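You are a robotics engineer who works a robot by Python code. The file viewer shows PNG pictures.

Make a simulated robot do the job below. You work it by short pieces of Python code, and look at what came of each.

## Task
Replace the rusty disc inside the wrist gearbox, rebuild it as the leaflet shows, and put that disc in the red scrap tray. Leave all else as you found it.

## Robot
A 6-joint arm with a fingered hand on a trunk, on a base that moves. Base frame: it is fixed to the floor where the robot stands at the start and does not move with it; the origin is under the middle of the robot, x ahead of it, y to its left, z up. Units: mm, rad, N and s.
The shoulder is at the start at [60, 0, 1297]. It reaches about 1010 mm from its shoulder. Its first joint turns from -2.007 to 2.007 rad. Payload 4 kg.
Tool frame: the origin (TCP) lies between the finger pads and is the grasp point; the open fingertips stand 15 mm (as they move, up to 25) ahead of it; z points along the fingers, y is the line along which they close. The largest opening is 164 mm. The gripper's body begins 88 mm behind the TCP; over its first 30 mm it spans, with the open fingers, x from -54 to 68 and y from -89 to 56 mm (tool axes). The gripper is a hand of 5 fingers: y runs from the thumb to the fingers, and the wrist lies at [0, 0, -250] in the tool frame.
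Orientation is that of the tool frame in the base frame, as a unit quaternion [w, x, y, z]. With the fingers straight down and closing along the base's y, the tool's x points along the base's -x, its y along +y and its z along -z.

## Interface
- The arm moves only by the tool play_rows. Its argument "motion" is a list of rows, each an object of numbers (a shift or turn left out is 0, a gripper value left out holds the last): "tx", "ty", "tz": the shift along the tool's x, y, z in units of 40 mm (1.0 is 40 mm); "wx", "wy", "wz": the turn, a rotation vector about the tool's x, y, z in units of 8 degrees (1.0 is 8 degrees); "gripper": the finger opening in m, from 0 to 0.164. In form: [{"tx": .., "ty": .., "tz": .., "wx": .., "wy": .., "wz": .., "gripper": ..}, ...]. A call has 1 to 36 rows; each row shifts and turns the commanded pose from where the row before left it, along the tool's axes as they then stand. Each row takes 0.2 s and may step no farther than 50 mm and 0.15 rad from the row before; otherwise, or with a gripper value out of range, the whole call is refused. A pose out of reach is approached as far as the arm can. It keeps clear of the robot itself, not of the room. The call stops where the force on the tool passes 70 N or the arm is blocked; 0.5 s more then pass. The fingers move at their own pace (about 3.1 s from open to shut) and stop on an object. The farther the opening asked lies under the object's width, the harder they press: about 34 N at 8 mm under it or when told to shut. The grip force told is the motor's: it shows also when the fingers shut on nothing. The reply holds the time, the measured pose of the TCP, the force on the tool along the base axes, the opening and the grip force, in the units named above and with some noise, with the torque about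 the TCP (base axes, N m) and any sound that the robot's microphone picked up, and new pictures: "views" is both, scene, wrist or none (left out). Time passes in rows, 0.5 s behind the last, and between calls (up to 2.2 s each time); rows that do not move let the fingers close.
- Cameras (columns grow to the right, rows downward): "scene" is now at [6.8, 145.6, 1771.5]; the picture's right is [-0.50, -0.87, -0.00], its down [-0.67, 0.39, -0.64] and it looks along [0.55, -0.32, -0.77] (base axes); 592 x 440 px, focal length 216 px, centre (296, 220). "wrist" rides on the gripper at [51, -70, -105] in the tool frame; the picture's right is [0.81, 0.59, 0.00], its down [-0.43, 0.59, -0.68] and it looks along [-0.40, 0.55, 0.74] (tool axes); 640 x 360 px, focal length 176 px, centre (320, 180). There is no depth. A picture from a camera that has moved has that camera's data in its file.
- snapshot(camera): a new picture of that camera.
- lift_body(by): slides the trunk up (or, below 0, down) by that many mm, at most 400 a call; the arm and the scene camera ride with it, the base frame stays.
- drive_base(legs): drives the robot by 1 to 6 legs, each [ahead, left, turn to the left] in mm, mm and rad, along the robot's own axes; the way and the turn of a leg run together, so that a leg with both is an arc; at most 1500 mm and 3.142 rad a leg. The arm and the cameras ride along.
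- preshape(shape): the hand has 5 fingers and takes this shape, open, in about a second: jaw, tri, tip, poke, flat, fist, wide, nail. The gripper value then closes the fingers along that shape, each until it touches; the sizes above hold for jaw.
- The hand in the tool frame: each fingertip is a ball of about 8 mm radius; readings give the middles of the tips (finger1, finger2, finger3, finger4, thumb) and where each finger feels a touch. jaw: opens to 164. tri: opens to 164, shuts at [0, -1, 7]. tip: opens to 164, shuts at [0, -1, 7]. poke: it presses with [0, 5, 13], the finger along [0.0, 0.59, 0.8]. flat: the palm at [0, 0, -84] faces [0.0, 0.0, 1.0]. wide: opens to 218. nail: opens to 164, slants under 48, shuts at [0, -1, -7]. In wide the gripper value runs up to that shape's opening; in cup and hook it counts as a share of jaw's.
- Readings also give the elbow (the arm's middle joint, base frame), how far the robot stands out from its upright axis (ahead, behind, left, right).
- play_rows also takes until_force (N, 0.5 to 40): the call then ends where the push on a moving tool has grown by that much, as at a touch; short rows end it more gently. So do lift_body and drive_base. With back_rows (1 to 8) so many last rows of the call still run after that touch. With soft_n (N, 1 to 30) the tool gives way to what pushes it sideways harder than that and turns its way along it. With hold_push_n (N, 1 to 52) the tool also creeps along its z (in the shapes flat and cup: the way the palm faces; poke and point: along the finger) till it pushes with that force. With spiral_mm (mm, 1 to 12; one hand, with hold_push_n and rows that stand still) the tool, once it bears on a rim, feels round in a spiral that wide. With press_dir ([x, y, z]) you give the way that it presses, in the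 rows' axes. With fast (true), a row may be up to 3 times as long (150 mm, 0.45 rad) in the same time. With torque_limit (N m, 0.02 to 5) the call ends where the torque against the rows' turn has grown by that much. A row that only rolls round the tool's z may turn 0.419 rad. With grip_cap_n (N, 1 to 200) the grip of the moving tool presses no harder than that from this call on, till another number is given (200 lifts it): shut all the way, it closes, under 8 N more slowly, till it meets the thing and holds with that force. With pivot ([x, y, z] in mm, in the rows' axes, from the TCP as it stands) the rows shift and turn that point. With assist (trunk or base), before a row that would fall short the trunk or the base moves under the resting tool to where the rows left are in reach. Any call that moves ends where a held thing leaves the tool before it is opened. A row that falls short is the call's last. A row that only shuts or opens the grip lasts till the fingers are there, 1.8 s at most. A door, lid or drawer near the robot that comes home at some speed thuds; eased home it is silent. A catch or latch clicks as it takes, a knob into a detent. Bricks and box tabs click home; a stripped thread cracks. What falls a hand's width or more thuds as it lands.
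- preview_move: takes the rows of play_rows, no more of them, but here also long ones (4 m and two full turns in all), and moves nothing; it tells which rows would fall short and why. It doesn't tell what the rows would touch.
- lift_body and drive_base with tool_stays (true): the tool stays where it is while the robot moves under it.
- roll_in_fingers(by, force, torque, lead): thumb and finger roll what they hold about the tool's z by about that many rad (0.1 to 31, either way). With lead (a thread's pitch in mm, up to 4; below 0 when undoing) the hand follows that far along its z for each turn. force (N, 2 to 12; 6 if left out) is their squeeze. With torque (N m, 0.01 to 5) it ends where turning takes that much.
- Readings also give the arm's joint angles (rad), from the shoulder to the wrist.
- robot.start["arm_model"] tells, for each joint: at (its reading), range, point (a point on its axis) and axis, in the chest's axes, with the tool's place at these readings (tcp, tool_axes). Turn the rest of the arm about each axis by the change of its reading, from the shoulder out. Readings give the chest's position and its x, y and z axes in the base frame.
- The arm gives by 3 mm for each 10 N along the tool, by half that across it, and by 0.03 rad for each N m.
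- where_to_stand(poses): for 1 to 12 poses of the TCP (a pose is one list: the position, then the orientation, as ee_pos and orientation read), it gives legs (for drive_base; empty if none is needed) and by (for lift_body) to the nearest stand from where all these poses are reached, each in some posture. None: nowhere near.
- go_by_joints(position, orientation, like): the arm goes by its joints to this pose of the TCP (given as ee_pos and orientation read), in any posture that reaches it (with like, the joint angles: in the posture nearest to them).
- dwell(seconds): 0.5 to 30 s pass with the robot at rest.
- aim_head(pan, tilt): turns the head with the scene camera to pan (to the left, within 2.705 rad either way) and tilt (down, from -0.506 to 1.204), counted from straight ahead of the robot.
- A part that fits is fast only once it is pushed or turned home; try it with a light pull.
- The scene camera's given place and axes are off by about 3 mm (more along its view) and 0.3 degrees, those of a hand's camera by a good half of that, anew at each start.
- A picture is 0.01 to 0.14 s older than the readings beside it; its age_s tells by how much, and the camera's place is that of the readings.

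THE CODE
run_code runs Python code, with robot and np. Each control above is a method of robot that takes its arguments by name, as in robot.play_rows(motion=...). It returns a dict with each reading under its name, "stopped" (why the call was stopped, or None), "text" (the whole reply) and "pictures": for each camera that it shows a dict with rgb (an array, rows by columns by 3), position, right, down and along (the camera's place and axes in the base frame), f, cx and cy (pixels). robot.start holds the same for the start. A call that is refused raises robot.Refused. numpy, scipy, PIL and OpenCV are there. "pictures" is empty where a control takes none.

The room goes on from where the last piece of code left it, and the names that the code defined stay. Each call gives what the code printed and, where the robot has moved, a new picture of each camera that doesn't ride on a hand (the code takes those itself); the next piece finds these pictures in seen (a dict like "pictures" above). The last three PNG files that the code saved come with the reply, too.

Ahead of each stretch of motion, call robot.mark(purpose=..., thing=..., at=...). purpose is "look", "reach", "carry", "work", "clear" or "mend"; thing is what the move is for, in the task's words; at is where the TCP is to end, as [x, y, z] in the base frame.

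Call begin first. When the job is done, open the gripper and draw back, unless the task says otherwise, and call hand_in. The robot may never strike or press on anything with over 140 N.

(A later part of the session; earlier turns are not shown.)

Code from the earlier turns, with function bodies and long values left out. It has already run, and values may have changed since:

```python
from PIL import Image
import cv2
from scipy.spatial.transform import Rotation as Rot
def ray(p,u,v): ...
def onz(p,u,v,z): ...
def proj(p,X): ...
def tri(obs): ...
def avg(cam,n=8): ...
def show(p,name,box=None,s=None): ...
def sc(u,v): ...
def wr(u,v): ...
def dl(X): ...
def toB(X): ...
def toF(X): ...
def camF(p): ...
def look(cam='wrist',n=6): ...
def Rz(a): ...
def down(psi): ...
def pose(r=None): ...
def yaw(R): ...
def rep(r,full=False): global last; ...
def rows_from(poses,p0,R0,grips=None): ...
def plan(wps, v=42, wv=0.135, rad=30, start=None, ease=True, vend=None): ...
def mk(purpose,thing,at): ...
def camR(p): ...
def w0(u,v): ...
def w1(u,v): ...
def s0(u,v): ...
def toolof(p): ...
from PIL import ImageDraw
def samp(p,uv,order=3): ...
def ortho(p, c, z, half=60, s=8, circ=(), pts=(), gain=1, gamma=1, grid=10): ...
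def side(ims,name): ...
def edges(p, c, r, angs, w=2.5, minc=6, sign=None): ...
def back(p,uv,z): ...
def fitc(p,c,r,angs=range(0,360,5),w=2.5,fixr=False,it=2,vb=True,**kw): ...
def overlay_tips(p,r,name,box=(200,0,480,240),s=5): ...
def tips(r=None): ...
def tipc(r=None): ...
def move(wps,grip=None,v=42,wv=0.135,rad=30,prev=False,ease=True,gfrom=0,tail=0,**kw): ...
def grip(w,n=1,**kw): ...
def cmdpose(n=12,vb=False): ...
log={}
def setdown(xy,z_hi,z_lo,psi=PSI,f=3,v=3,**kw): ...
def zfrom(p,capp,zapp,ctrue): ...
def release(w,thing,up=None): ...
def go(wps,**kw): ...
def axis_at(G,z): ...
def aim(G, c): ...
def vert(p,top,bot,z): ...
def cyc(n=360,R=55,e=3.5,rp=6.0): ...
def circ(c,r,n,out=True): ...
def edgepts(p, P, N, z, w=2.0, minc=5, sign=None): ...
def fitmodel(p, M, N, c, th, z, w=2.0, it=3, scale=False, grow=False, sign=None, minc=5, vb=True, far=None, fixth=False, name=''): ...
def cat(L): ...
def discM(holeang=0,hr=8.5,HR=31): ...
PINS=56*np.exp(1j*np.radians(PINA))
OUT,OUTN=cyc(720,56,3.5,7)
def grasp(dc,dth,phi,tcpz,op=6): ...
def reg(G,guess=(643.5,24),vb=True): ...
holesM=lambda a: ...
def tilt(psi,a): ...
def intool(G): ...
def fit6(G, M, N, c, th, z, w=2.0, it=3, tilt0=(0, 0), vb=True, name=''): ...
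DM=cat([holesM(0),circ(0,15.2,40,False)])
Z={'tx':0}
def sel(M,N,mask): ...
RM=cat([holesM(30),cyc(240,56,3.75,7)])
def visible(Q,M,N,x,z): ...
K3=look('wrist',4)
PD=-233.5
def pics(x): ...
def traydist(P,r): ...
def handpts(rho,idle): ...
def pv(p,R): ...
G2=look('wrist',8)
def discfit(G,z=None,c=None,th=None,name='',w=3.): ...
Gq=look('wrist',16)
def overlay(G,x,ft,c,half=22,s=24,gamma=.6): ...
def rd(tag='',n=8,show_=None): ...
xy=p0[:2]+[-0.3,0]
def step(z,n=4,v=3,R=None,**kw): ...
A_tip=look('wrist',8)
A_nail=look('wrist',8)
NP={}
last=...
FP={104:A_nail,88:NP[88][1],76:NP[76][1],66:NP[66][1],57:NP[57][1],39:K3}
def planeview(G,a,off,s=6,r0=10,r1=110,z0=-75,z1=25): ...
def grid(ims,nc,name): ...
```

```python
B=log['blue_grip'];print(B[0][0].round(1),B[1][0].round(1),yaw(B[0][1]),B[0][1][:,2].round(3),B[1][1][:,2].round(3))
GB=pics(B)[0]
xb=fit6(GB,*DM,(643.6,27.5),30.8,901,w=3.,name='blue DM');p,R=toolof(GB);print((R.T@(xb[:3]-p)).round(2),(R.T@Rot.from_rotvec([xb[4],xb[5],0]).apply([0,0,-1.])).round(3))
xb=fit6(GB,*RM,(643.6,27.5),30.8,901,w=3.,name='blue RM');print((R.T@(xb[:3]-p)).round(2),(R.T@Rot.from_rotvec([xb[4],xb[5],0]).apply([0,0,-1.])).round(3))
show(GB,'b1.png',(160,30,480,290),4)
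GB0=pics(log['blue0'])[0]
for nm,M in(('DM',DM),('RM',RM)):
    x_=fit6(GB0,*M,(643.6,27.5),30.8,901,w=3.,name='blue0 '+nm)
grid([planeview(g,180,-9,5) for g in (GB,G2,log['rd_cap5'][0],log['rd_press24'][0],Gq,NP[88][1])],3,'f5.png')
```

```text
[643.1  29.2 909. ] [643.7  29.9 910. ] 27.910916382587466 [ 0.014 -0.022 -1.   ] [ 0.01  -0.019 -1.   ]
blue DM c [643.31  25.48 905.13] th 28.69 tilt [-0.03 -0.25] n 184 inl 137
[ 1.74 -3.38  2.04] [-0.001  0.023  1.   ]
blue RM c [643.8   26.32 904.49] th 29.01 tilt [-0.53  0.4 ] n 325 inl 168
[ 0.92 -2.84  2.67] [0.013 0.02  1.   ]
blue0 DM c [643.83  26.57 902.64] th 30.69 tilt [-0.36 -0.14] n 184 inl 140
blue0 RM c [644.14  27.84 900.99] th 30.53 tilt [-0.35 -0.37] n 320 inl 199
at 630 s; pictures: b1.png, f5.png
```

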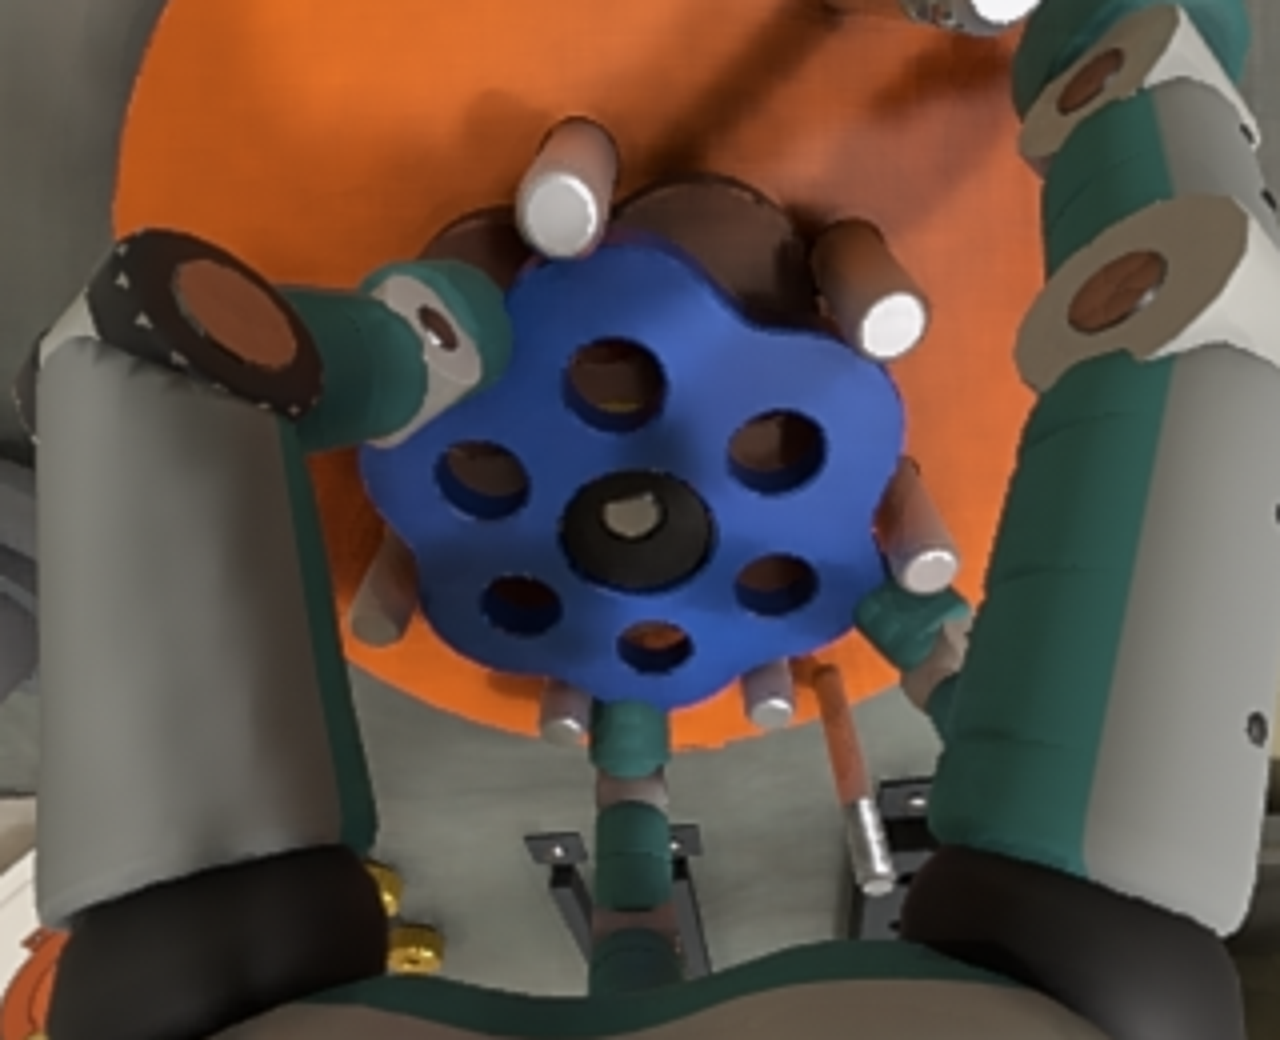

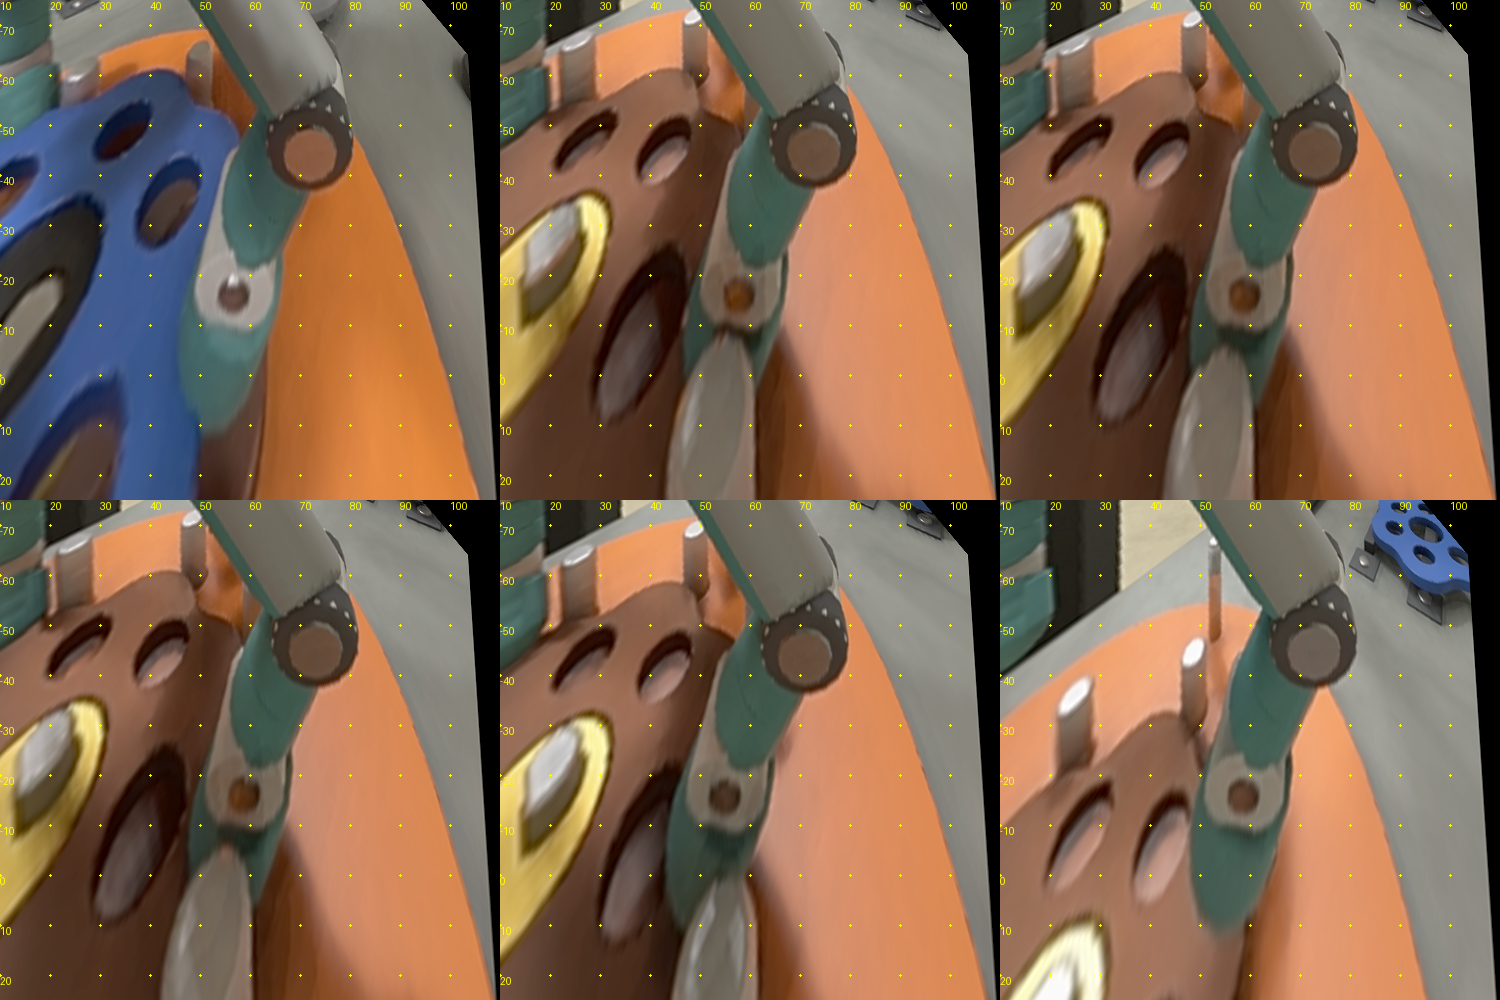

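```python
RT=tilt(PD,-0.5);xy=np.array([642.9,19.1])
mk('mend','rusty disc',[*xy,897])
r=move([([*xy,935],RT)],grip=104,v=6,tail=1)
G=look('wrist',6);c=reg(G);x=discfit(G,891.3,c+[0.5,-3.5],3.8)
p,R=toolof(G);print('want disc in tool ~(0,-3.5); tips',np.array(last['fingertips'])[[1,2,4]].tolist())
```

```text
t 631.9 p [641.7  21.7 936. ] yaw 126.5 z [-0.007 -0.004 -1.   ] F [-0.7 -0.2 -0.5] M [-0.02 -0.02 -0.01] w 102.5 gf 0.2 stop None
    joints allow a turn about the tool's z of: [0.349, -5.585]
    stops so far: 1, the hardest at 117 N
pins c [644.37  23.32] th -0.05 s 1.0000 g -1.04 n 97 inl 63 med 0.36 z 913.5 
 c [644.41  20.22 890.83] th 3.96 tilt [-0.21  0.01] n 375 inl 255
   in tool: centre [ 1.6  -3.31 42.8 ] normal [ 0.002 -0.003  1.   ]
want disc in tool ~(0,-3.5); tips [[34.8, 48.4, 6.0], [-35.3, 47.9, 6.5], [-0.1, -59.8, 5.9]]
at 632 s; pictures: scene
```

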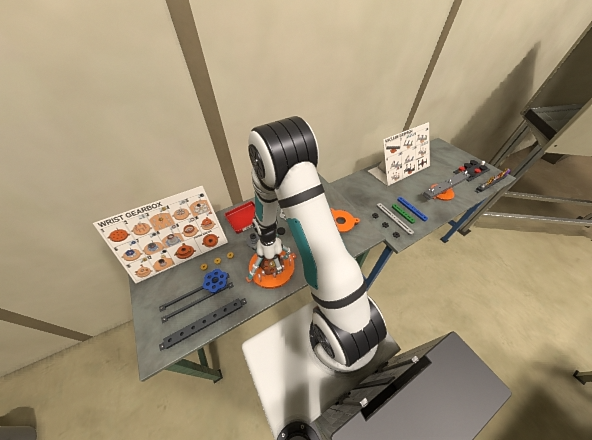

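```python
xy=xy+0.7*np.array([.595,-.804])
r=move([([*xy,900],RT)],v=5,ease=False,until_force=4)
r=rep(robot.play_rows(motion=[Z]*4+[{'gripper':0.080}]+[Z]*3,hold_push_n=8,grip_cap_n=12))
r=rep(robot.play_rows(motion=[Z]*4,hold_push_n=22));cmdpose(vb=True);rd.z=891.3;rd.c=x[:2];G,x=rd('g3')
```

```text
t 633.9 p [643.6  19.  900.2] yaw 126.5 z [-0.009 -0.002 -1.   ] F [-0.9 -0.5  0.2] M [-0.02 -0.01 -0.01] w 102.5 gf 0.1 stop None
    joints allow a turn about the tool's z of: [0.349, -5.585]
    stops so far: 1, the hardest at 117 N
t 636.0 p [642.8  19.3 897.4] yaw 126.5 z [-0.01  -0.005 -1.   ] F [-1.  -0.2  8.3] M [ 0.01 -0.02  0.  ] w 94.2 gf 11.6 stop None
    mean force: [-0.48, -0.01, 6.84]
    touch: [-, [29.5, 42.3, 8.7], [-32.0, 43.0, 8.5], -, [-0.6, -50.8, 9.2]]
    joints allow a turn about the tool's z of: [0.349, -5.585]
    stops so far: 1, the hardest at 117 N
t 637.0 p [642.7  19.3 897.3] yaw 126.5 z [-0.009 -0.004 -1.   ] F [-0.9 -0.9 22.3] M [ 0.03  0.12 -0.05] w 94.1 gf 12.2 stop None
    mean force: [-1.21, -0.98, 19.09]
    touch: [-, [31.7, 43.0, 12.1], [-32.8, 43.1, 11.6], -, [0.3, -53.0, 10.9]]
    joints allow a turn about the tool's z of: [0.349, -5.585]
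    stops so far: 1, the hardest at 117 N
  cmd [643.41  18.61 889.06] yaw 126.4 [-0.0068 -0.0057 -1.    ] meas-cmd [-0.8  0.7  8.2]
g3 c [644.08  19.08 891.98] th 3.61 tilt [ 0.14 -0.  ] n 376 inl 232
   in tool: centre [-0.04 -3.34  4.52] normal [-0.002 -0.009  1.   ]
   tips [[33.4, 45.4, 5.9], [-33.5, 46.0, 6.4], [0.1, -53.7, 5.3]] r [56.4 56.9 53.7]
at 637 s; pictures: scene
```

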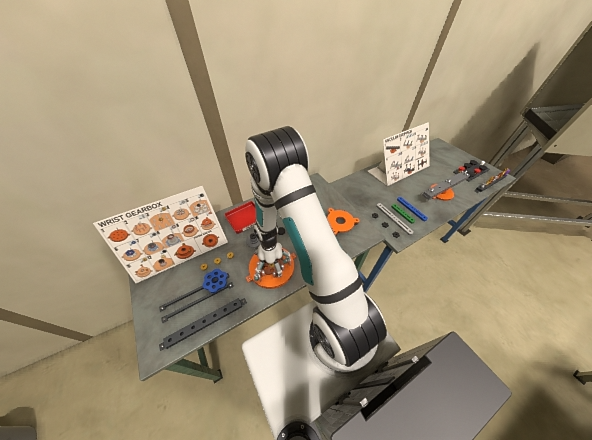

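```python
p0,R0=cmdpose();xy=p0[:2]+[-0.2,-0.1]
import re
def mf(r=None):
    m=re.search(r'mean force: \[(.*?)\]',(r or last)['text']);return np.array([float(a) for a in m.group(1).split(',')])
mk('carry','rusty disc',[976,40,878])
step(897.2)
prevF=mf()[2]
for z in (897.7,898.2,898.7,899.2):
    step(z);f=mf()[2]
    if f>prevF+0.3: print('pull fell');break
    prevF=f
```

```text
t 638.5 p [642.8  18.  898.4] yaw 126.5 z [-0.009 -0.004 -1.   ] F [ 0.8 -0.3 -3.5] M [ 0.02 -0.   -0.01] w 93.9 gf 11.9 stop None
    mean force: [0.69, -0.79, -2.59]
    touch: [-, [28.4, 39.7, 6.6], [-30.0, 41.0, 7.4], -, [-1.0, -48.9, 6.1]]
    joints allow a turn about the tool's z of: [0.349, -5.585]
    stops so far: 1, the hardest at 117 N
   >> cmd 897.2 disc in tool [-0.16 -4.27  5.09] n [ 0.001 -0.006  1.   ] disc [644.3  18.8 890.2] th 4.0
t 639.6 p [642.8  18.  898.4] yaw 126.5 z [-0.009 -0.004 -1.   ] F [ 0.5  0.1 -2.1] M [ 0.06 -0.02  0.  ] w 93.9 gf 11.9 stop None
    mean force: [0.79, -0.43, -3.15]
    touch: [-, [29.2, 40.3, 7.0], [-30.3, 41.4, 7.3], -, [-0.4, -49.2, 5.7]]
    joints allow a turn about the tool's z of: [0.349, -5.585]
    stops so far: 1, the hardest at 117 N
   >> cmd 897.7 disc in tool [-0.16 -4.29  5.04] n [ 0.001 -0.007  1.   ] disc [644.4  18.8 890.3] th 4.0
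t 640.9 p [643.5  18.9 897.5] yaw 126.5 z [-0.009 -0.004 -1.   ] F [-0.4 -1.4 -4.5] M [-0.02 -0.07 -0.02] w 93.9 gf 12.5 stop None
    mean force: [-0.92, -1.13, -3.61]
    touch: [-, [29.1, 41.3, 7.4], [-30.5, 41.8, 6.5], -, [-1.4, -49.0, 6.2]]
    joints allow a turn about the tool's z of: [0.349, -5.585]
    stops so far: 1, the hardest at 117 N
   >> cmd 898.2 disc in tool [-0.11 -3.67  5.66] n [-0.002 -0.007  1.   ] disc [644.4  20.  891.9] th 3.7
t 642.0 p [643.5  18.7 897.5] yaw 126.5 z [-0.009 -0.004 -1.   ] F [-0.5 -1.1 -4.4] M [ 0.01 -0.03 -0.01] w 93.9 gf 11.8 stop None
    mean force: [-0.69, -1.01, -3.83]
    touch: [-, [28.7, 41.3, 7.4], [-30.2, 40.7, 6.5], -, [-0.5, -49.0, 6.7]]
    joints allow a turn about the tool's z of: [0.349, -5.585]
    stops so far: 1, the hardest at 117 N
   >> cmd 898.7 disc in tool [-0.35 -3.77  5.68] n [ 0.    -0.007  1.   ] disc [644.4  20.  891.9] th 3.8
t 643.1 p [642.2  18.1 900. ] yaw 126.6 z [-0.005 -0.003 -1.   ] F [ 0.3 -1.8 -0.8] M [ 0.08 -0.16 -0.02] w 93.5 gf 12.0 stop None
    mean force: [-0.7, -0.9, -3.04]
    touch: [-, [28.1, 41.0, 6.9], [-29.9, 41.0, 7.1], -, [-1.0, -49.3, 7.6]]
    joints allow a turn about the tool's z of: [0.349, -5.585]
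    stops so far: 1, the hardest at 117 N
   >> cmd 899.2 disc in tool [-0.3  -4.    6.69] n [-0.002  0.015  1.   ] disc [644.5  19.2 892.7] th 4.0
pull fell
at 643 s; pictures: scene
```

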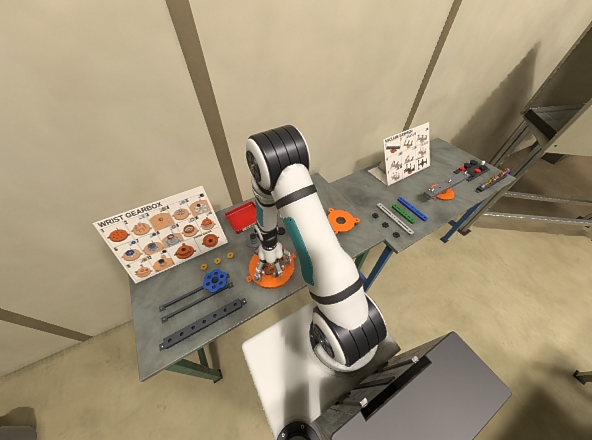

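```python
mk('mend','rusty disc',[*xy,897])
r=rep(robot.play_rows(motion=[dict(wx=-0.25/8)]+[Z]*5,hold_push_n=30))
r=rep(robot.play_rows(motion=[{'gripper':0.070}]+[Z]*3,hold_push_n=30,grip_cap_n=26));cmdpose(vb=True);G,x=rd('g4');print(np.array(last['fingertips']))
```

```text
t 644.5 p [643.1  19.2 896.8] yaw 126.2 z [-0.004 -0.005 -1.   ] F [-1.6 -1.7 30. ] M [-0.04  0.05 -0.07] w 91.1 gf 12.2 stop None
    mean force: [-1.66, -0.81, 26.2]
    touch: [-, [30.9, 42.6, 11.0], [-32.1, 42.5, 11.2], -, [0.2, -51.7, 11.3]]
    joints allow a turn about the tool's z of: [0.349, -5.585]
    stops so far: 1, the hardest at 117 N
t 645.6 p [642.9  19.5 895.2] yaw 126.3 z [-0.008 -0.006 -1.   ] F [-1.4  1.4 30.9] M [-0.04  0.22  0.03] w 79.1 gf 26.6 stop None
    mean force: [-1.41, -0.67, 28.47]
    touch: [-, [30.3, 40.1, 8.6], [-30.7, 43.4, 8.8], -, [0.1, -48.4, 8.7]]
    joints allow a turn about the tool's z of: [0.349, -5.585]
    stops so far: 1, the hardest at 117 N
  cmd [643.3   18.32 885.31] yaw 126.6 [-0.011  -0.0073 -0.9999] meas-cmd [-0.4  1.2  9.9]
g4 c [643.09  20.77 891.86] th 4.30 tilt [0.08 0.2 ] n 367 inl 235
   in tool: centre [-0.42 -2.71  3.71] normal [-0.003 -0.009  1.   ]
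   tips [[31.5, 40.9, 5.5], [-32.3, 44.1, 6.4], [-0.4, -49.0, 5.2]] r [51.6 54.7 49. ]
[[ 88.9 -28.2   4.5]
 [ 31.5  40.9   5.5]
 [-32.3  44.1   6.4]
 [-89.3 -29.    5.1]
 [ -0.4 -49.    5.2]]
at 646 s; pictures: scene
```

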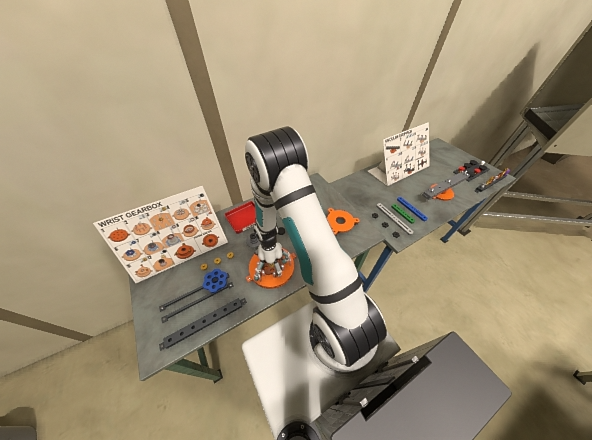

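```python
r=rep(robot.play_rows(motion=[{'gripper':0.103},Z],hold_push_n=8));cmdpose(vb=True);print(np.array(last['fingertips']))
ks=['rd_g3','rd_g4','rd_press24']
side([overlay(log[k][0],log[k][1],log[k][2]['fingertips'],(590,18),20,13) for k in ks],'q1.png')
grid([planeview(log[k][0],180,-9,5) for k in ks]+[planeview(log[k][0],36,8,5) for k in ks],3,'f5.png')
side([overlay(log[k][0],log[k][1],log[k][2]['fingertips'],(678,48),20,13) for k in ks],'q2.png')
```

```text
t 647.5 p [644.4  18.3 897.2] yaw 126.3 z [-0.006 -0.007 -1.   ] F [0.1 0.  8.8] M [ 0.06 -0.18  0.04] w 111.4 gf 0.9 stop None
    mean force: [-0.05, -0.35, 7.79]
    touch: [-, [38.4, 51.5, 16.2], [-41.6, 51.9, 15.0], -, [-0.6, -66.9, 14.2]]
    joints allow a turn about the tool's z of: [0.349, -5.585]
    stops so far: 1, the hardest at 117 N
  cmd [643.19  18.46 893.51] yaw 126.5 [-0.0107 -0.0074 -0.9999] meas-cmd [ 1.3 -0.2  3.7]
[[ 1.134e+02 -3.780e+01 -1.070e+01]
 [ 3.600e+01  5.020e+01  7.800e+00]
 [-3.790e+01  5.160e+01  6.000e+00]
 [-1.126e+02 -3.660e+01 -1.090e+01]
 [-1.000e-01 -6.320e+01  6.400e+00]]
at 648 s; pictures: scene, q1.png, f5.png, q2.png
```

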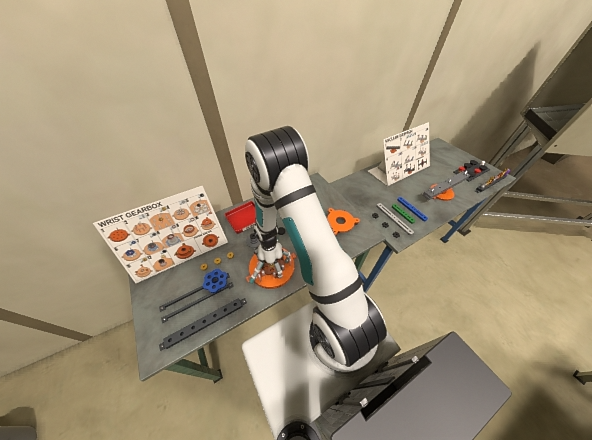

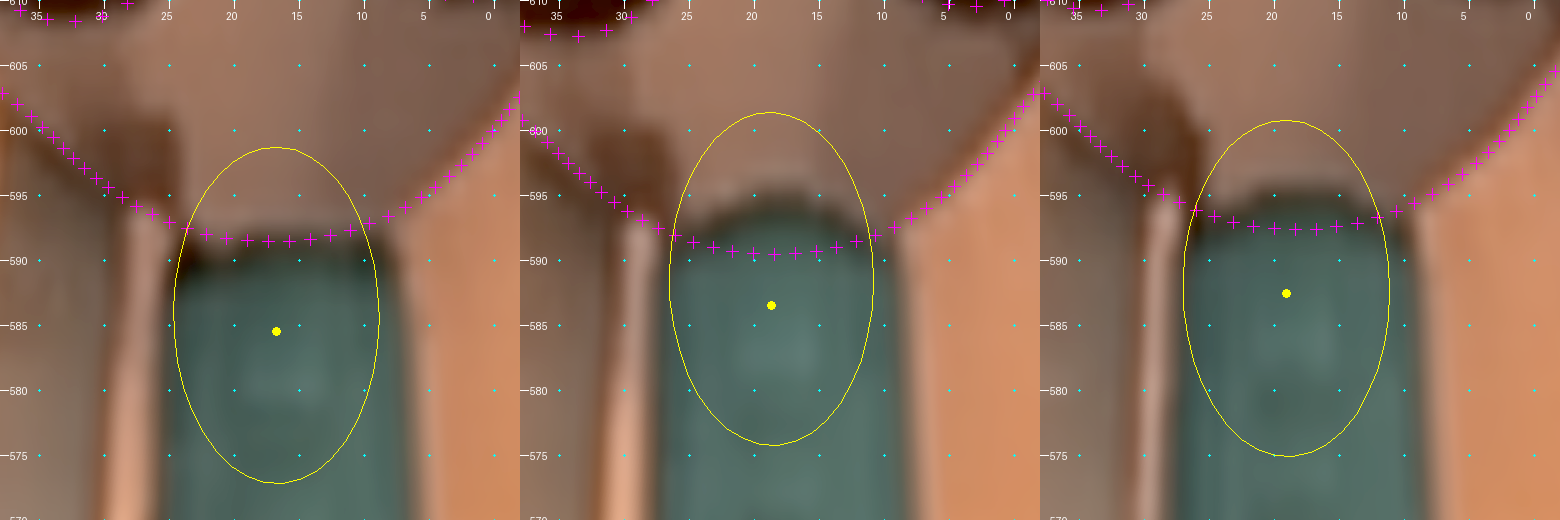

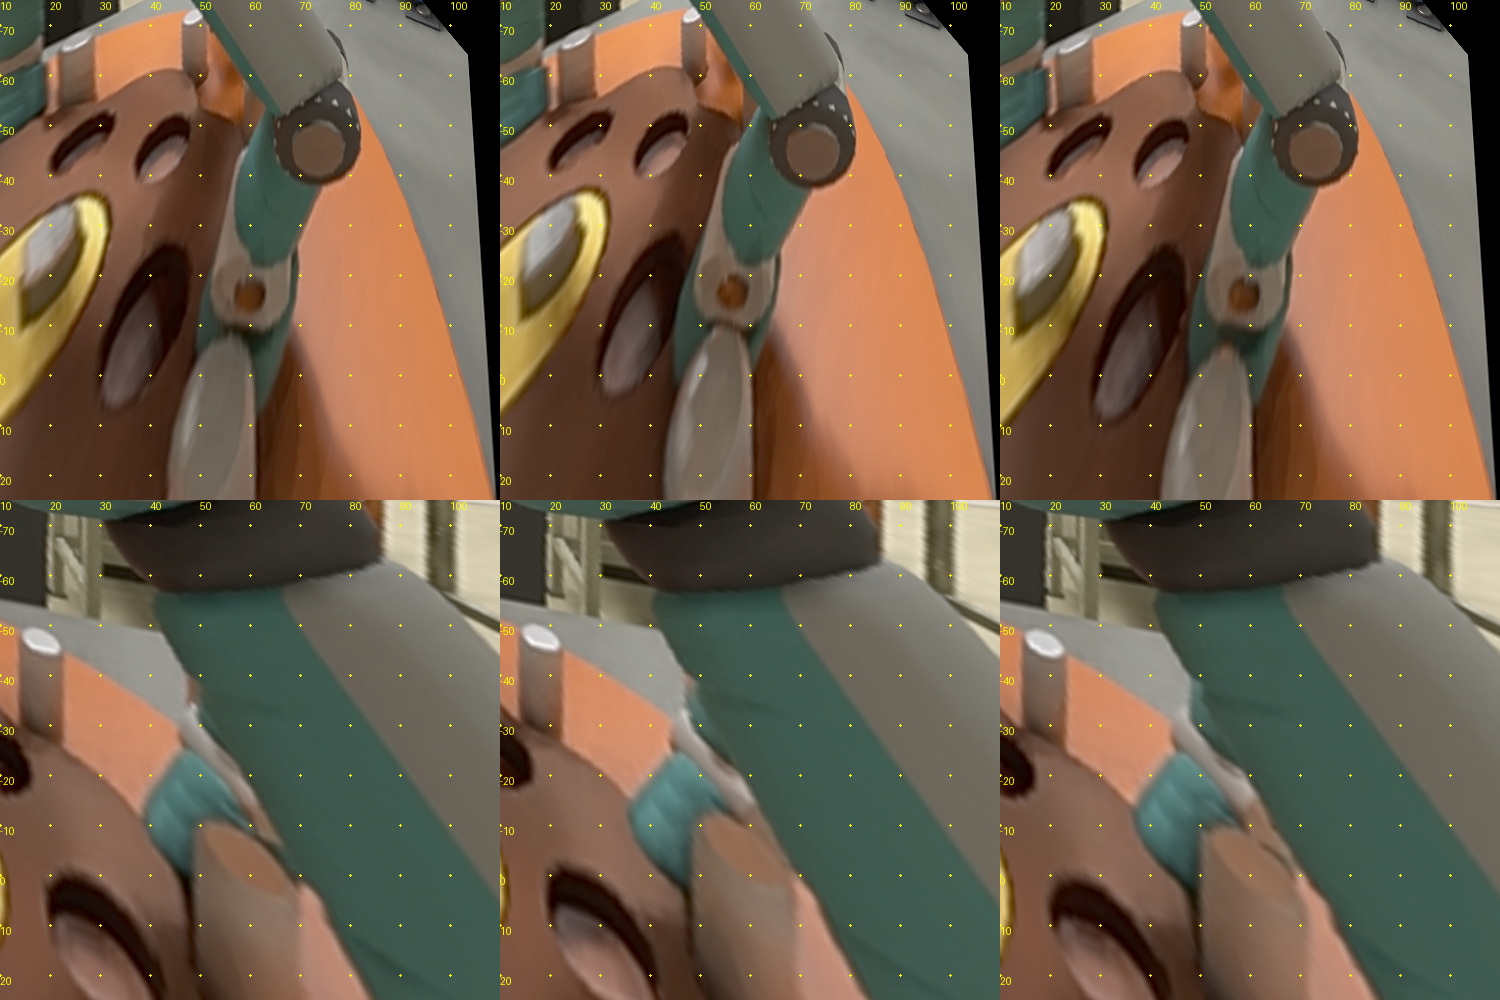

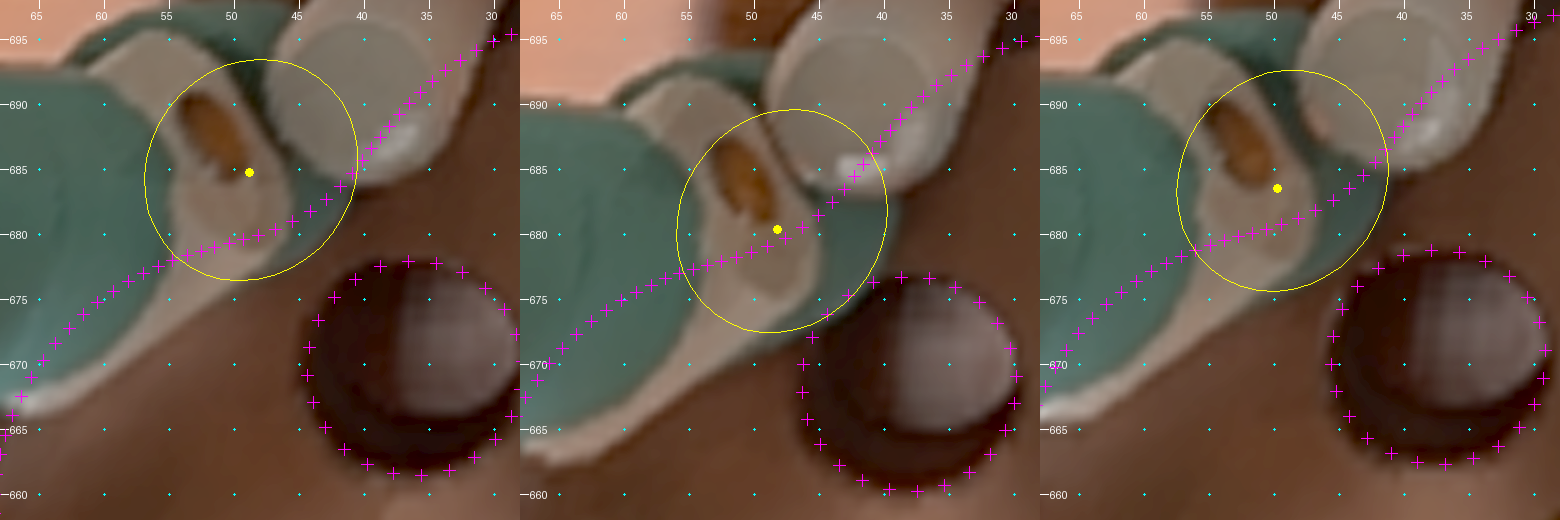

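```python
for k,r_ in [('first',log['rust_grip'][1])]+[(k,log[k][2]) for k in log if k.startswith('rd_')]+[('cam',log['cam_set'][2])]:
    T=np.array(r_['fingertips']);print(k,'w',r_['grip_width'],'gf',r_['finger_force'],'r',np.hypot(T[:,0],T[:,1]).round(1),'z',T[:,2])
print(last['text'])
print({k:(v if k not in('pictures','arm_model','text') else '...') for k,v in robot.start.items()})
```

```text
first w 89.3 gf 12.0 r [103.5  51.4  54.  105.4  51. ] z [1.1 6.2 6.  0.9 6.1]
rd_floor5 w 104.5 gf 0.0 r [118.3  60.8  60.2 117.5  59.9] z [-11.1   7.4   7.   -8.5   6.8]
rd_cap5 w 90.0 gf 4.9 r [ 97.4  53.4  53.  103.4  51.8] z [2.6 7.  7.1 0.4 5.9]
rd_press24 w 90.4 gf 4.8 r [ 97.4  54.2  54.5 103.4  51.8] z [2.6 6.3 5.8 0.4 5.9]
rd_g3 w 94.1 gf 12.2 r [97.  56.4 56.9 93.9 53.7] z [4.4 5.9 6.4 5.1 5.3]
rd_g4 w 79.1 gf 26.6 r [93.3 51.6 54.7 93.9 49. ] z [4.5 5.5 6.4 5.1 5.2]
cam w 24.1 gf 11.8 r [93.9 17.  20.1 93.3 20.1] z [ 5.6 -8.1 -7.9  5.6 -8.1]
time_s: 647.5
ee_pos: [606.8, -217.8, 897.2]
orientation: [0.004, 0.793, -0.609, -0.002]
force: [0.1, 0.0, 8.8]
mean force: [-0.05, -0.35, 7.79]
moment: [-0.01, -0.19, 0.04]
grip_width: 111.4
finger_force: 0.9
shape: nail
fingertips: [[113.4, -37.8, -10.7], [36.0, 50.2, 7.8], [-37.9, 51.6, 6.0], [-112.6, -36.6, -10.9], [-0.1, -63.2, 6.4]]
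touch: [-, [38.4, 51.5, 16.2], [-41.6, 51.9, 15.0], -, [-0.6, -66.9, 14.2]]
joint angles: [-0.024, 0.75, 0.0, 2.131, -0.023, 0.265, 2.552]
elbow: [473.7, -168.4, 1528.1]
joints allow a turn about the tool's z of: [0.349, -5.585]
trunk travel left (down, up): [-825.0, 165.0]
robot x, y, heading: [164.9, -54.9, -0.381]
stands out: [588.0, 344.0, 311.0, 316.0]
chest position: [167.4, -53.6, 1295.6]
chest axes: [[0.9313, -0.3644, -0.0011], [0.3644, 0.9313, -0.0009], [0.0013, 0.0005, 1.0]]
head pan, tilt: [-0.525, 0.881]
stops so far: 1, the hardest at 117 N
{'stopped': None, 'text': '...', 'time_s': 0.0, 'ee_pos': [228.1, -465.9, 1075.6], 'orientation': [0.0, 0.0, 1.0, 0.0], 'force': [-0.6, 0.0, -0.5], 'moment': [-0.01, -0.02, -0.02], 'grip_width': 163.8, 'finger_force': 0.0, 'shape': 'jaw', 'fingertips': [[84.7, -27.5, 6.8], [53.1, 73.7, 7.3], [-53.2, 72.7, 6.3], [-85.0, -28.3, 7.1], [-0.2, -90.1, 6.9]], 'joint angles': [1.223, 0.457, 0.0, 1.936, 0.0, 0.749, -2.794], 'elbow': [123.4, -178.5, 1598.5], 'trunk travel left (down, up)': [-825.0, 165.0], 'robot x, y, heading': [2.2, -0.2, -0.003], 'stands out': [326.0, 308.0, 308.0, 565.0], 'chest position': [0.9, -1.2, 1297.0], 'chest axes': [[1.0, 0.0, -0.0003], [0.0, 1.0, 0.0009], [0.0003, -0.0009, 1.0]], 'head pan, tilt': [-0.525, 0.881], 'pictures': '...', 'arm_model': '...'}
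at 648 s; pictures: none, as the robot has not moved
```

```python
r=rep(robot.play_rows(motion=[{'gripper':0.080}]+[Z]*7,hold_push_n=8,grip_cap_n=7));p0,R0=cmdpose(vb=True);G,x=rd('g5');print(np.array(last['fingertips']))
```

```text
t 649.5 p [643.4  18.4 896.8] yaw 126.5 z [-0.007 -0.009 -1.   ] F [-0.9 -1.9  7.7] M [ 0.04 -0.09  0.  ] w 92.0 gf 7.4 stop None
    mean force: [-0.82, -0.7, 8.69]
    touch: [-, [29.9, 40.8, 8.8], [-32.3, 43.1, 10.6], -, [0.9, -52.8, 9.8]]
    joints allow a turn about the tool's z of: [0.349, -5.585]
    stops so far: 1, the hardest at 117 N
  cmd [643.13  18.79 894.99] yaw 126.6 [-0.0093 -0.0067 -0.9999] meas-cmd [ 0.3 -0.3  1.8]
g5 c [644.26  19.88 890.61] th 3.96 tilt [0.02 0.14] n 375 inl 242
   in tool: centre [-0.29 -3.37  4.79] normal [-0.005 -0.007  1.   ]
   tips [[31.4, 42.9, 6.0], [-32.9, 45.3, 7.1], [0.5, -54.1, 6.0]] r [53.2 56.  54.1]
[[ 89.6 -28.8   4.8]
 [ 31.4  42.9   6. ]
 [-32.9  45.3   7.1]
 [-91.2 -28.8   4.5]
 [  0.5 -54.1   6. ]]
at 650 s; pictures: scene
```

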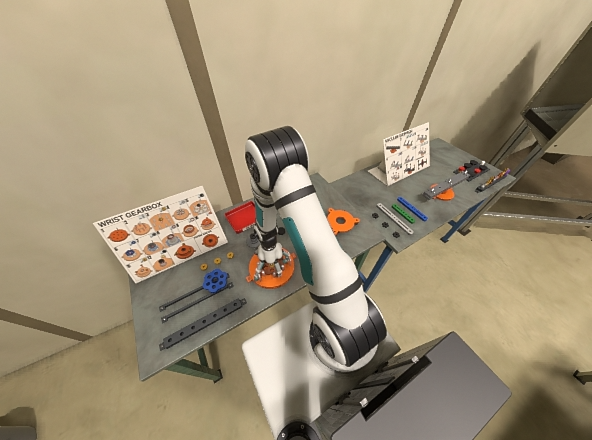

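```python
xy=p0[:2]+[0,-0.3]
def step(z,n=3,v=1.5,R=None,ease=True,**kw):
    r=move([([*xy,z],R0 if R is None else R)],v=v,ease=ease,tail=n,**kw)
    return meas(z)
def meas(tag=''):
    G=look('wrist',10);best=None
    for t0 in [(0,0),(.02,0),(-.02,0),(0,.02),(0,-.02)]:
        x=fit6(G,*RM,rd.c,rd.th,rd.z,w=2.5,vb=False,tilt0=t0);x=fit6(G,*RM,x[:2],np.degrees(x[3]),x[2],w=1.5,vb=False,tilt0=x[4:]);best=[x] if best is None else best+[x]
    X=np.array(best);x=np.median(X,0);p,R=toolof(G);rd.c=x[:2];rd.th=np.degrees(x[3]);rd.z=x[2]
    c_=R.T@(x[:3]-p);n_=R.T@Rot.from_rotvec([x[4],x[5],0]).apply([0,0,-1.]);T=np.array(last['fingertips'])[[1,2,4]]
    ztop=c_[2]-((T[:,:2]*.9-c_[:2])@n_[:2])/n_[2]
    print('   >>',tag,'disc in tool',c_.round(2),'top at f2,f3,th',ztop.round(1),'disc',x[:3].round(1),'th %.1f'%rd.th,'tilt',np.degrees(x[4:]).round(1),'spread',np.ptp(X[:,2]).round(1),'r',np.hypot(T[:,0],T[:,1]).round(1),'z',T[:,2])
    return G,x
mk('carry','rusty disc',[976,40,878])
G,x=step(900.7)
```

```text
t 651.4 p [643.6  17.4 902.4] yaw 126.6 z [-0.009 -0.01  -1.   ] F [ 0.  -2.8  4.9] M [0.02 0.03 0.  ] w 84.8 gf 5.3 stop None
    mean force: [-0.11, -1.86, 3.58]
    touch: [-, [27.7, 42.2, 14.3], [-29.1, 41.9, 13.1], -, [-1.2, -47.6, 10.4]]
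    joints allow a turn about the tool's z of: [0.349, -5.585]
    stops so far: 1, the hardest at 117 N
   >> 900.7 disc in tool [-0.43 -3.35  9.96] top at f2,f3,th [10.7 10.3  9.4] disc [643.8  19.9 892.5] th 3.7 tilt [0.2 0.1] spread 0.0 r [49.7 51.1 49.8] z [6.9 6.1 5.9]
at 651 s; pictures: scene
```

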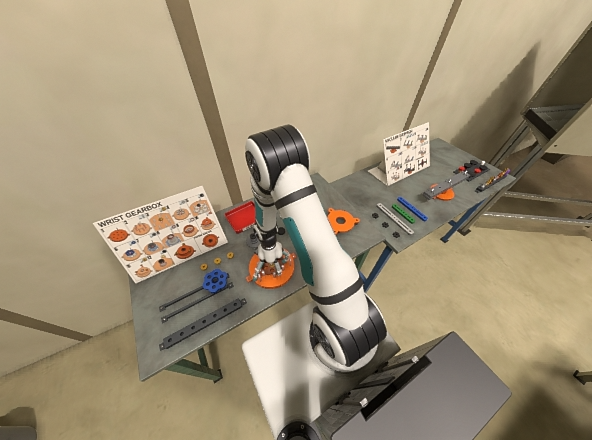

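```python
mk('mend','rusty disc',[643.4,18.6,897])
xy=np.array([643.4,18.6])
r=grip(102,3)
r=move([([*xy,898],RT)],v=2.5,ease=False)
r=rep(robot.play_rows(motion=[Z]*4,hold_push_n=18));print(np.array(last['fingertips'])[[1,2,4]])
r=rep(robot.play_rows(motion=[{'gripper':0.084}]+[Z]*3,hold_push_n=18,grip_cap_n=12));p0,R0=cmdpose(vb=True);G,x=meas('g6');log['rd_g6']=(G,x,dict(last))
```

```text
t 654.2 p [644.   17.4 902.7] yaw 126.5 z [-0.011 -0.009 -1.   ] F [ 0.8 -0.4  0.8] M [-0.01  0.01  0.02] w 102.9 gf 0.1 stop None
    mean force: [-0.55, -0.18, 0.79]
    joints allow a turn about the tool's z of: [0.349, -5.585]
    stops so far: 1, the hardest at 117 N
  tips centre [643.41  18.39] dia 101.7 z [896.4 896.5 895. ]
t 654.7 p [642.   17.8 897.7] yaw 126.5 z [-0.011 -0.009 -1.   ] F [ 0.2 -0.1 -0.1] M [-0.02  0.03 -0.03] w 102.8 gf 0.0 stop None
    joints allow a turn about the tool's z of: [0.349, -5.585]
    stops so far: 1, the hardest at 117 N
t 656.0 p [643.4  18.1 897.5] yaw 126.5 z [-0.007 -0.009 -1.   ] F [-0.  -0.4 17. ] M [ 0.15 -0.13  0.06] w 101.9 gf 0.1 stop None
    mean force: [-0.51, 0.08, 16.19]
    touch: [-, [36.8, 48.6, 16.1], [-38.3, 47.7, 14.9], -, [-1.0, -63.0, 15.1]]
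    joints allow a turn about the tool's z of: [0.349, -5.585]
    stops so far: 1, the hardest at 117 N
[[ 34.8  47.5   7. ]
 [-35.   48.3   6.4]
 [ -0.3 -59.    6.9]]
t 657.3 p [645.1  20.  896.4] yaw 126.6 z [ 0.    -0.006 -1.   ] F [ 0.8  0.5 15.2] M [ 0.11 -0.09  0.09] w 99.8 gf 1.3 stop None
    mean force: [0.05, 0.32, 17.01]
    touch: [-, [35.0, 47.5, 13.9], [-36.6, 46.3, 14.8], -, [-1.1, -61.7, 13.7]]
    joints allow a turn about the tool's z of: [0.349, -5.585]
    stops so far: 1, the hardest at 117 N
  cmd [642.83  18.88 890.11] yaw 126.5 [-0.0075 -0.0057 -1.    ] meas-cmd [2.2 1.2 6.3]
   >> g6 disc in tool [ 0.18 -1.92  4.33] top at f2,f3,th [4.5 4.2 4.3] disc [645.2  18.9 890.8] th 4.0 tilt [0.  0.1] spread 0.0 r [58.8 59.8 58.5] z [5.6 5.8 5.4]
at 657 s; pictures: scene
```

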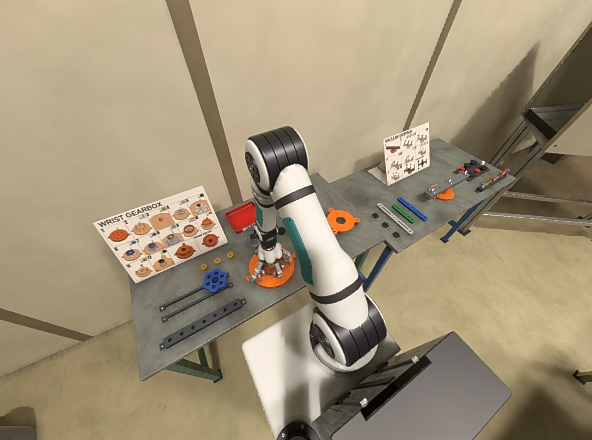

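```python
r=rep(robot.play_rows(motion=[Z]*6,hold_push_n=8));p0,R0=cmdpose(vb=True);G,x=meas('g6b');print(np.array(last['fingertips']))
```

```text
t 658.8 p [644.2  19.4 897.7] yaw 126.5 z [-0.008 -0.006 -1.   ] F [-0.3 -1.9  8.7] M [ 0.04 -0.06 -0.03] w 94.3 gf 12.0 stop None
    mean force: [-0.81, -1.24, 9.37]
    touch: [-, [29.7, 42.1, 8.6], [-32.1, 42.9, 8.4], -, [-0.8, -51.8, 8.4]]
    joints allow a turn about the tool's z of: [0.349, -5.585]
    stops so far: 1, the hardest at 117 N
  cmd [643.11  19.04 893.93] yaw 126.5 [-0.0074 -0.0044 -1.    ] meas-cmd [1.1 0.4 3.8]
   >> g6b disc in tool [ 0.2  -3.16  4.56] top at f2,f3,th [5.1 4.8 4.1] disc [644.5  19.7 891.8] th 3.8 tilt [0.1 0.1] spread 0.0 r [55.8 57.  54.3] z [6.3 5.3 5.6]
[[ 9.290e+01 -2.940e+01  3.200e+00]
 [ 3.320e+01  4.490e+01  6.300e+00]
 [-3.360e+01  4.600e+01  5.300e+00]
 [-1.005e+02 -3.210e+01  3.000e-01]
 [ 1.000e-01 -5.430e+01  5.600e+00]]
at 659 s; pictures: scene
```

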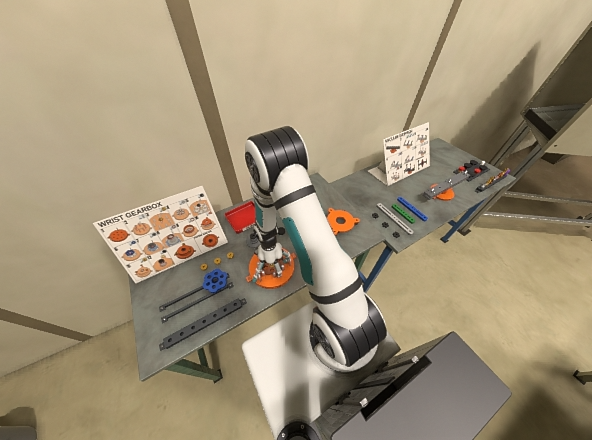

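```python
r=rep(robot.play_rows(motion=[Z]*4,hold_push_n=12,grip_cap_n=16));p0,R0=cmdpose(vb=True);G,x=meas('g6c')
```

```text
t 659.8 p [644.4  19.5 897.6] yaw 126.5 z [-0.009 -0.008 -1.   ] F [-0.9 -2.3 11. ] M [ 0.03 -0.08 -0.04] w 93.7 gf 15.5 stop None
    mean force: [-0.57, -1.22, 10.73]
    touch: [-, [29.6, 42.2, 9.2], [-32.0, 42.3, 7.7], -, [-0.8, -50.7, 8.4]]
    joints allow a turn about the tool's z of: [0.349, -5.585]
    stops so far: 1, the hardest at 117 N
  cmd [643.06  19.28 892.3 ] yaw 126.5 [-0.0069 -0.004  -1.    ] meas-cmd [1.4 0.2 5.3]
   >> g6c disc in tool [ 0.03 -2.97  4.4 ] top at f2,f3,th [4.9 4.7 4. ] disc [644.4  19.7 891.9] th 3.9 tilt [-0.   0.1] spread 0.0 r [55.8 57.  53.2] z [6.3 5.3 5.5]
at 660 s; pictures: scene
```

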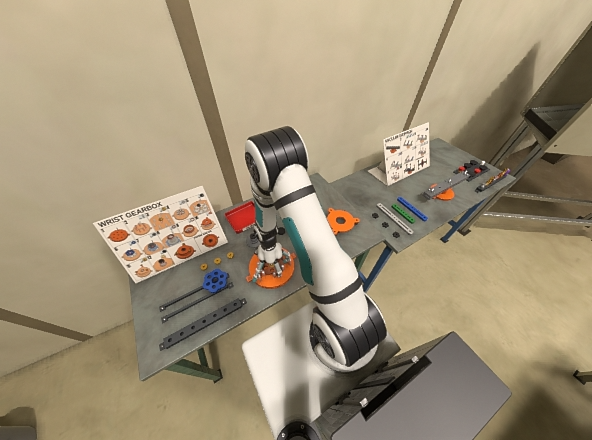

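```python
xy=p0[:2]+[0,-0.4];R0=RT
mk('carry','rusty disc',[976,40,878])
G,x=step(898.6,v=2)
if mf()[2]<-2.5 and last['grip_width']>92.5:
    G,x=step(899.8,v=1.5,ease=False)
```

```text
t 661.5 p [643.1  18.7 898.8] yaw 126.5 z [-0.009 -0.01  -1.   ] F [ 1.5 -1.6 -4.6] M [ 0.   -0.03 -0.03] w 93.4 gf 16.4 stop None
    mean force: [0.16, -1.3, -4.4]
    touch: [-, [29.4, 40.9, 6.7], [-29.6, 42.2, 6.3], -, [-1.3, -48.2, 5.6]]
    joints allow a turn about the tool's z of: [0.349, -5.585]
    stops so far: 1, the hardest at 117 N
   >> 898.6 disc in tool [-0.14 -2.85  5.38] top at f2,f3,th [5.7 5.4 5.2] disc [643.6  19.  891.7] th 4.1 tilt [-0.2  0.4] spread 0.0 r [55.8 57.  53.2] z [6.3 5.7 5.5]
t 662.8 p [643.2  18.5 902.7] yaw 126.4 z [ 0.008  0.006 -1.   ] F [-2.4 -3.2  8.1] M [ 0.32 -0.5   0.  ] w 82.2 gf 2.7 stop None
    mean force: [-2.1, -2.7, 4.74]
    touch: [-, [28.6, 39.8, 7.8], [-29.9, 40.9, 6.9], -, [-1.8, -46.6, 11.0]]
    joints allow a turn about the tool's z of: [0.349, -5.585]
    stops so far: 1, the hardest at 117 N
   >> 899.8 disc in tool [-0.02 -4.06  8.48] top at f2,f3,th [ 6.3  5.9 10.6] disc [643.9  19.5 893.8] th 4.3 tilt [-1.3  2.2] spread 0.0 r [55.9 55.3 47.2] z [6.8 7.5 4.6]
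at 663 s; pictures: scene
```

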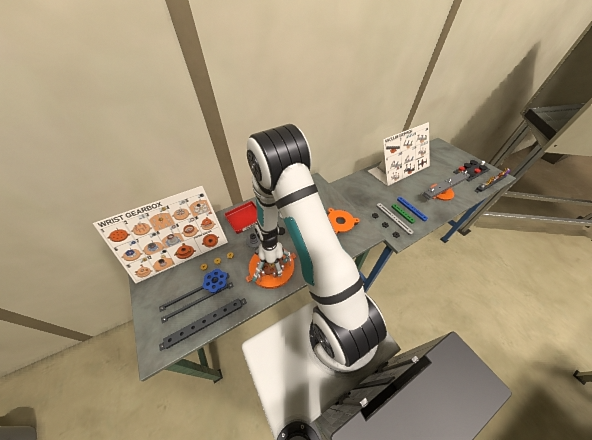

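```python
mk('mend','rusty disc',[*xy,898])
r=move([([*xy,897.5],RT)],grip=103,v=2,ease=False,tail=3)
G,x=meas('open');c=reg(G)
OUTd=OUT[np.argsort(np.angle(OUT))]
aa=np.angle(OUTd);rr=abs(OUTd);af=np.linspace(-np.pi,np.pi,2000);OF=np.interp(af,aa,rr,period=2*np.pi)*np.exp(1j*af)
def gaps(dc,th): return np.array([abs(dc+OF*np.exp(1j*np.radians(th))-q).min()-5 for q in PINS])
print('offset',(x[:2]-c).round(2))
for th in (-4,-2,0.7,2,3,4,5): print(th,gaps(0-3.9j,th).round(1))
print(np.degrees(np.angle(PINS)).round(0))
side([ortho(G,c,x[2],70,10,gamma=.55,grid=10)],'q1.png')
```

```text
t 664.3 p [642.5  19.1 897.8] yaw 126.5 z [-0.01  -0.007 -1.   ] F [ 0.5 -0.9  0. ] M [ 0.02 -0.02 -0.01] w 108.6 gf 4.2 stop None
    mean force: [0.26, -0.19, 4.0]
    touch: [-, -, -, -, [0.5, -66.7, 14.6]]
    joints allow a turn about the tool's z of: [0.349, -5.585]
    stops so far: 1, the hardest at 117 N
   >> open disc in tool [ 0.14 -3.36  5.28] top at f2,f3,th [5.7 5.5 5. ] disc [644.8  19.3 890.6] th 4.1 tilt [-0.1  0.2] spread 0.0 r [60.8 62.  61. ] z [7.7 7.3 6.4]
pins c [645.48  22.9 ] th 0.04 s 1.0000 g -0.53 n 90 inl 50 med 0.42 z 913.5 
offset [-0.66 -3.59]
-4 [0.7 3.2 3.8 3.1 2.  0.9 0.2]
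-2 [1.3 2.8 3.1 2.8 2.1 1.4 0.9]
0.7 [1.6 1.9 2.2 2.4 2.4 2.2 1.9]
2 [1.5 1.4 1.8 2.3 2.5 2.6 2.3]
3 [1.3 1.1 1.6 2.2 2.7 3.  2.6]
4 [1.1 0.7 1.3 2.1 2.9 3.3 2.9]
5 [0.8 0.4 1.1 2.1 3.1 3.7 3.1]
[ -89.  -38.   13.   65.  116.  168. -141.]
at 664 s; pictures: scene, q1.png
```

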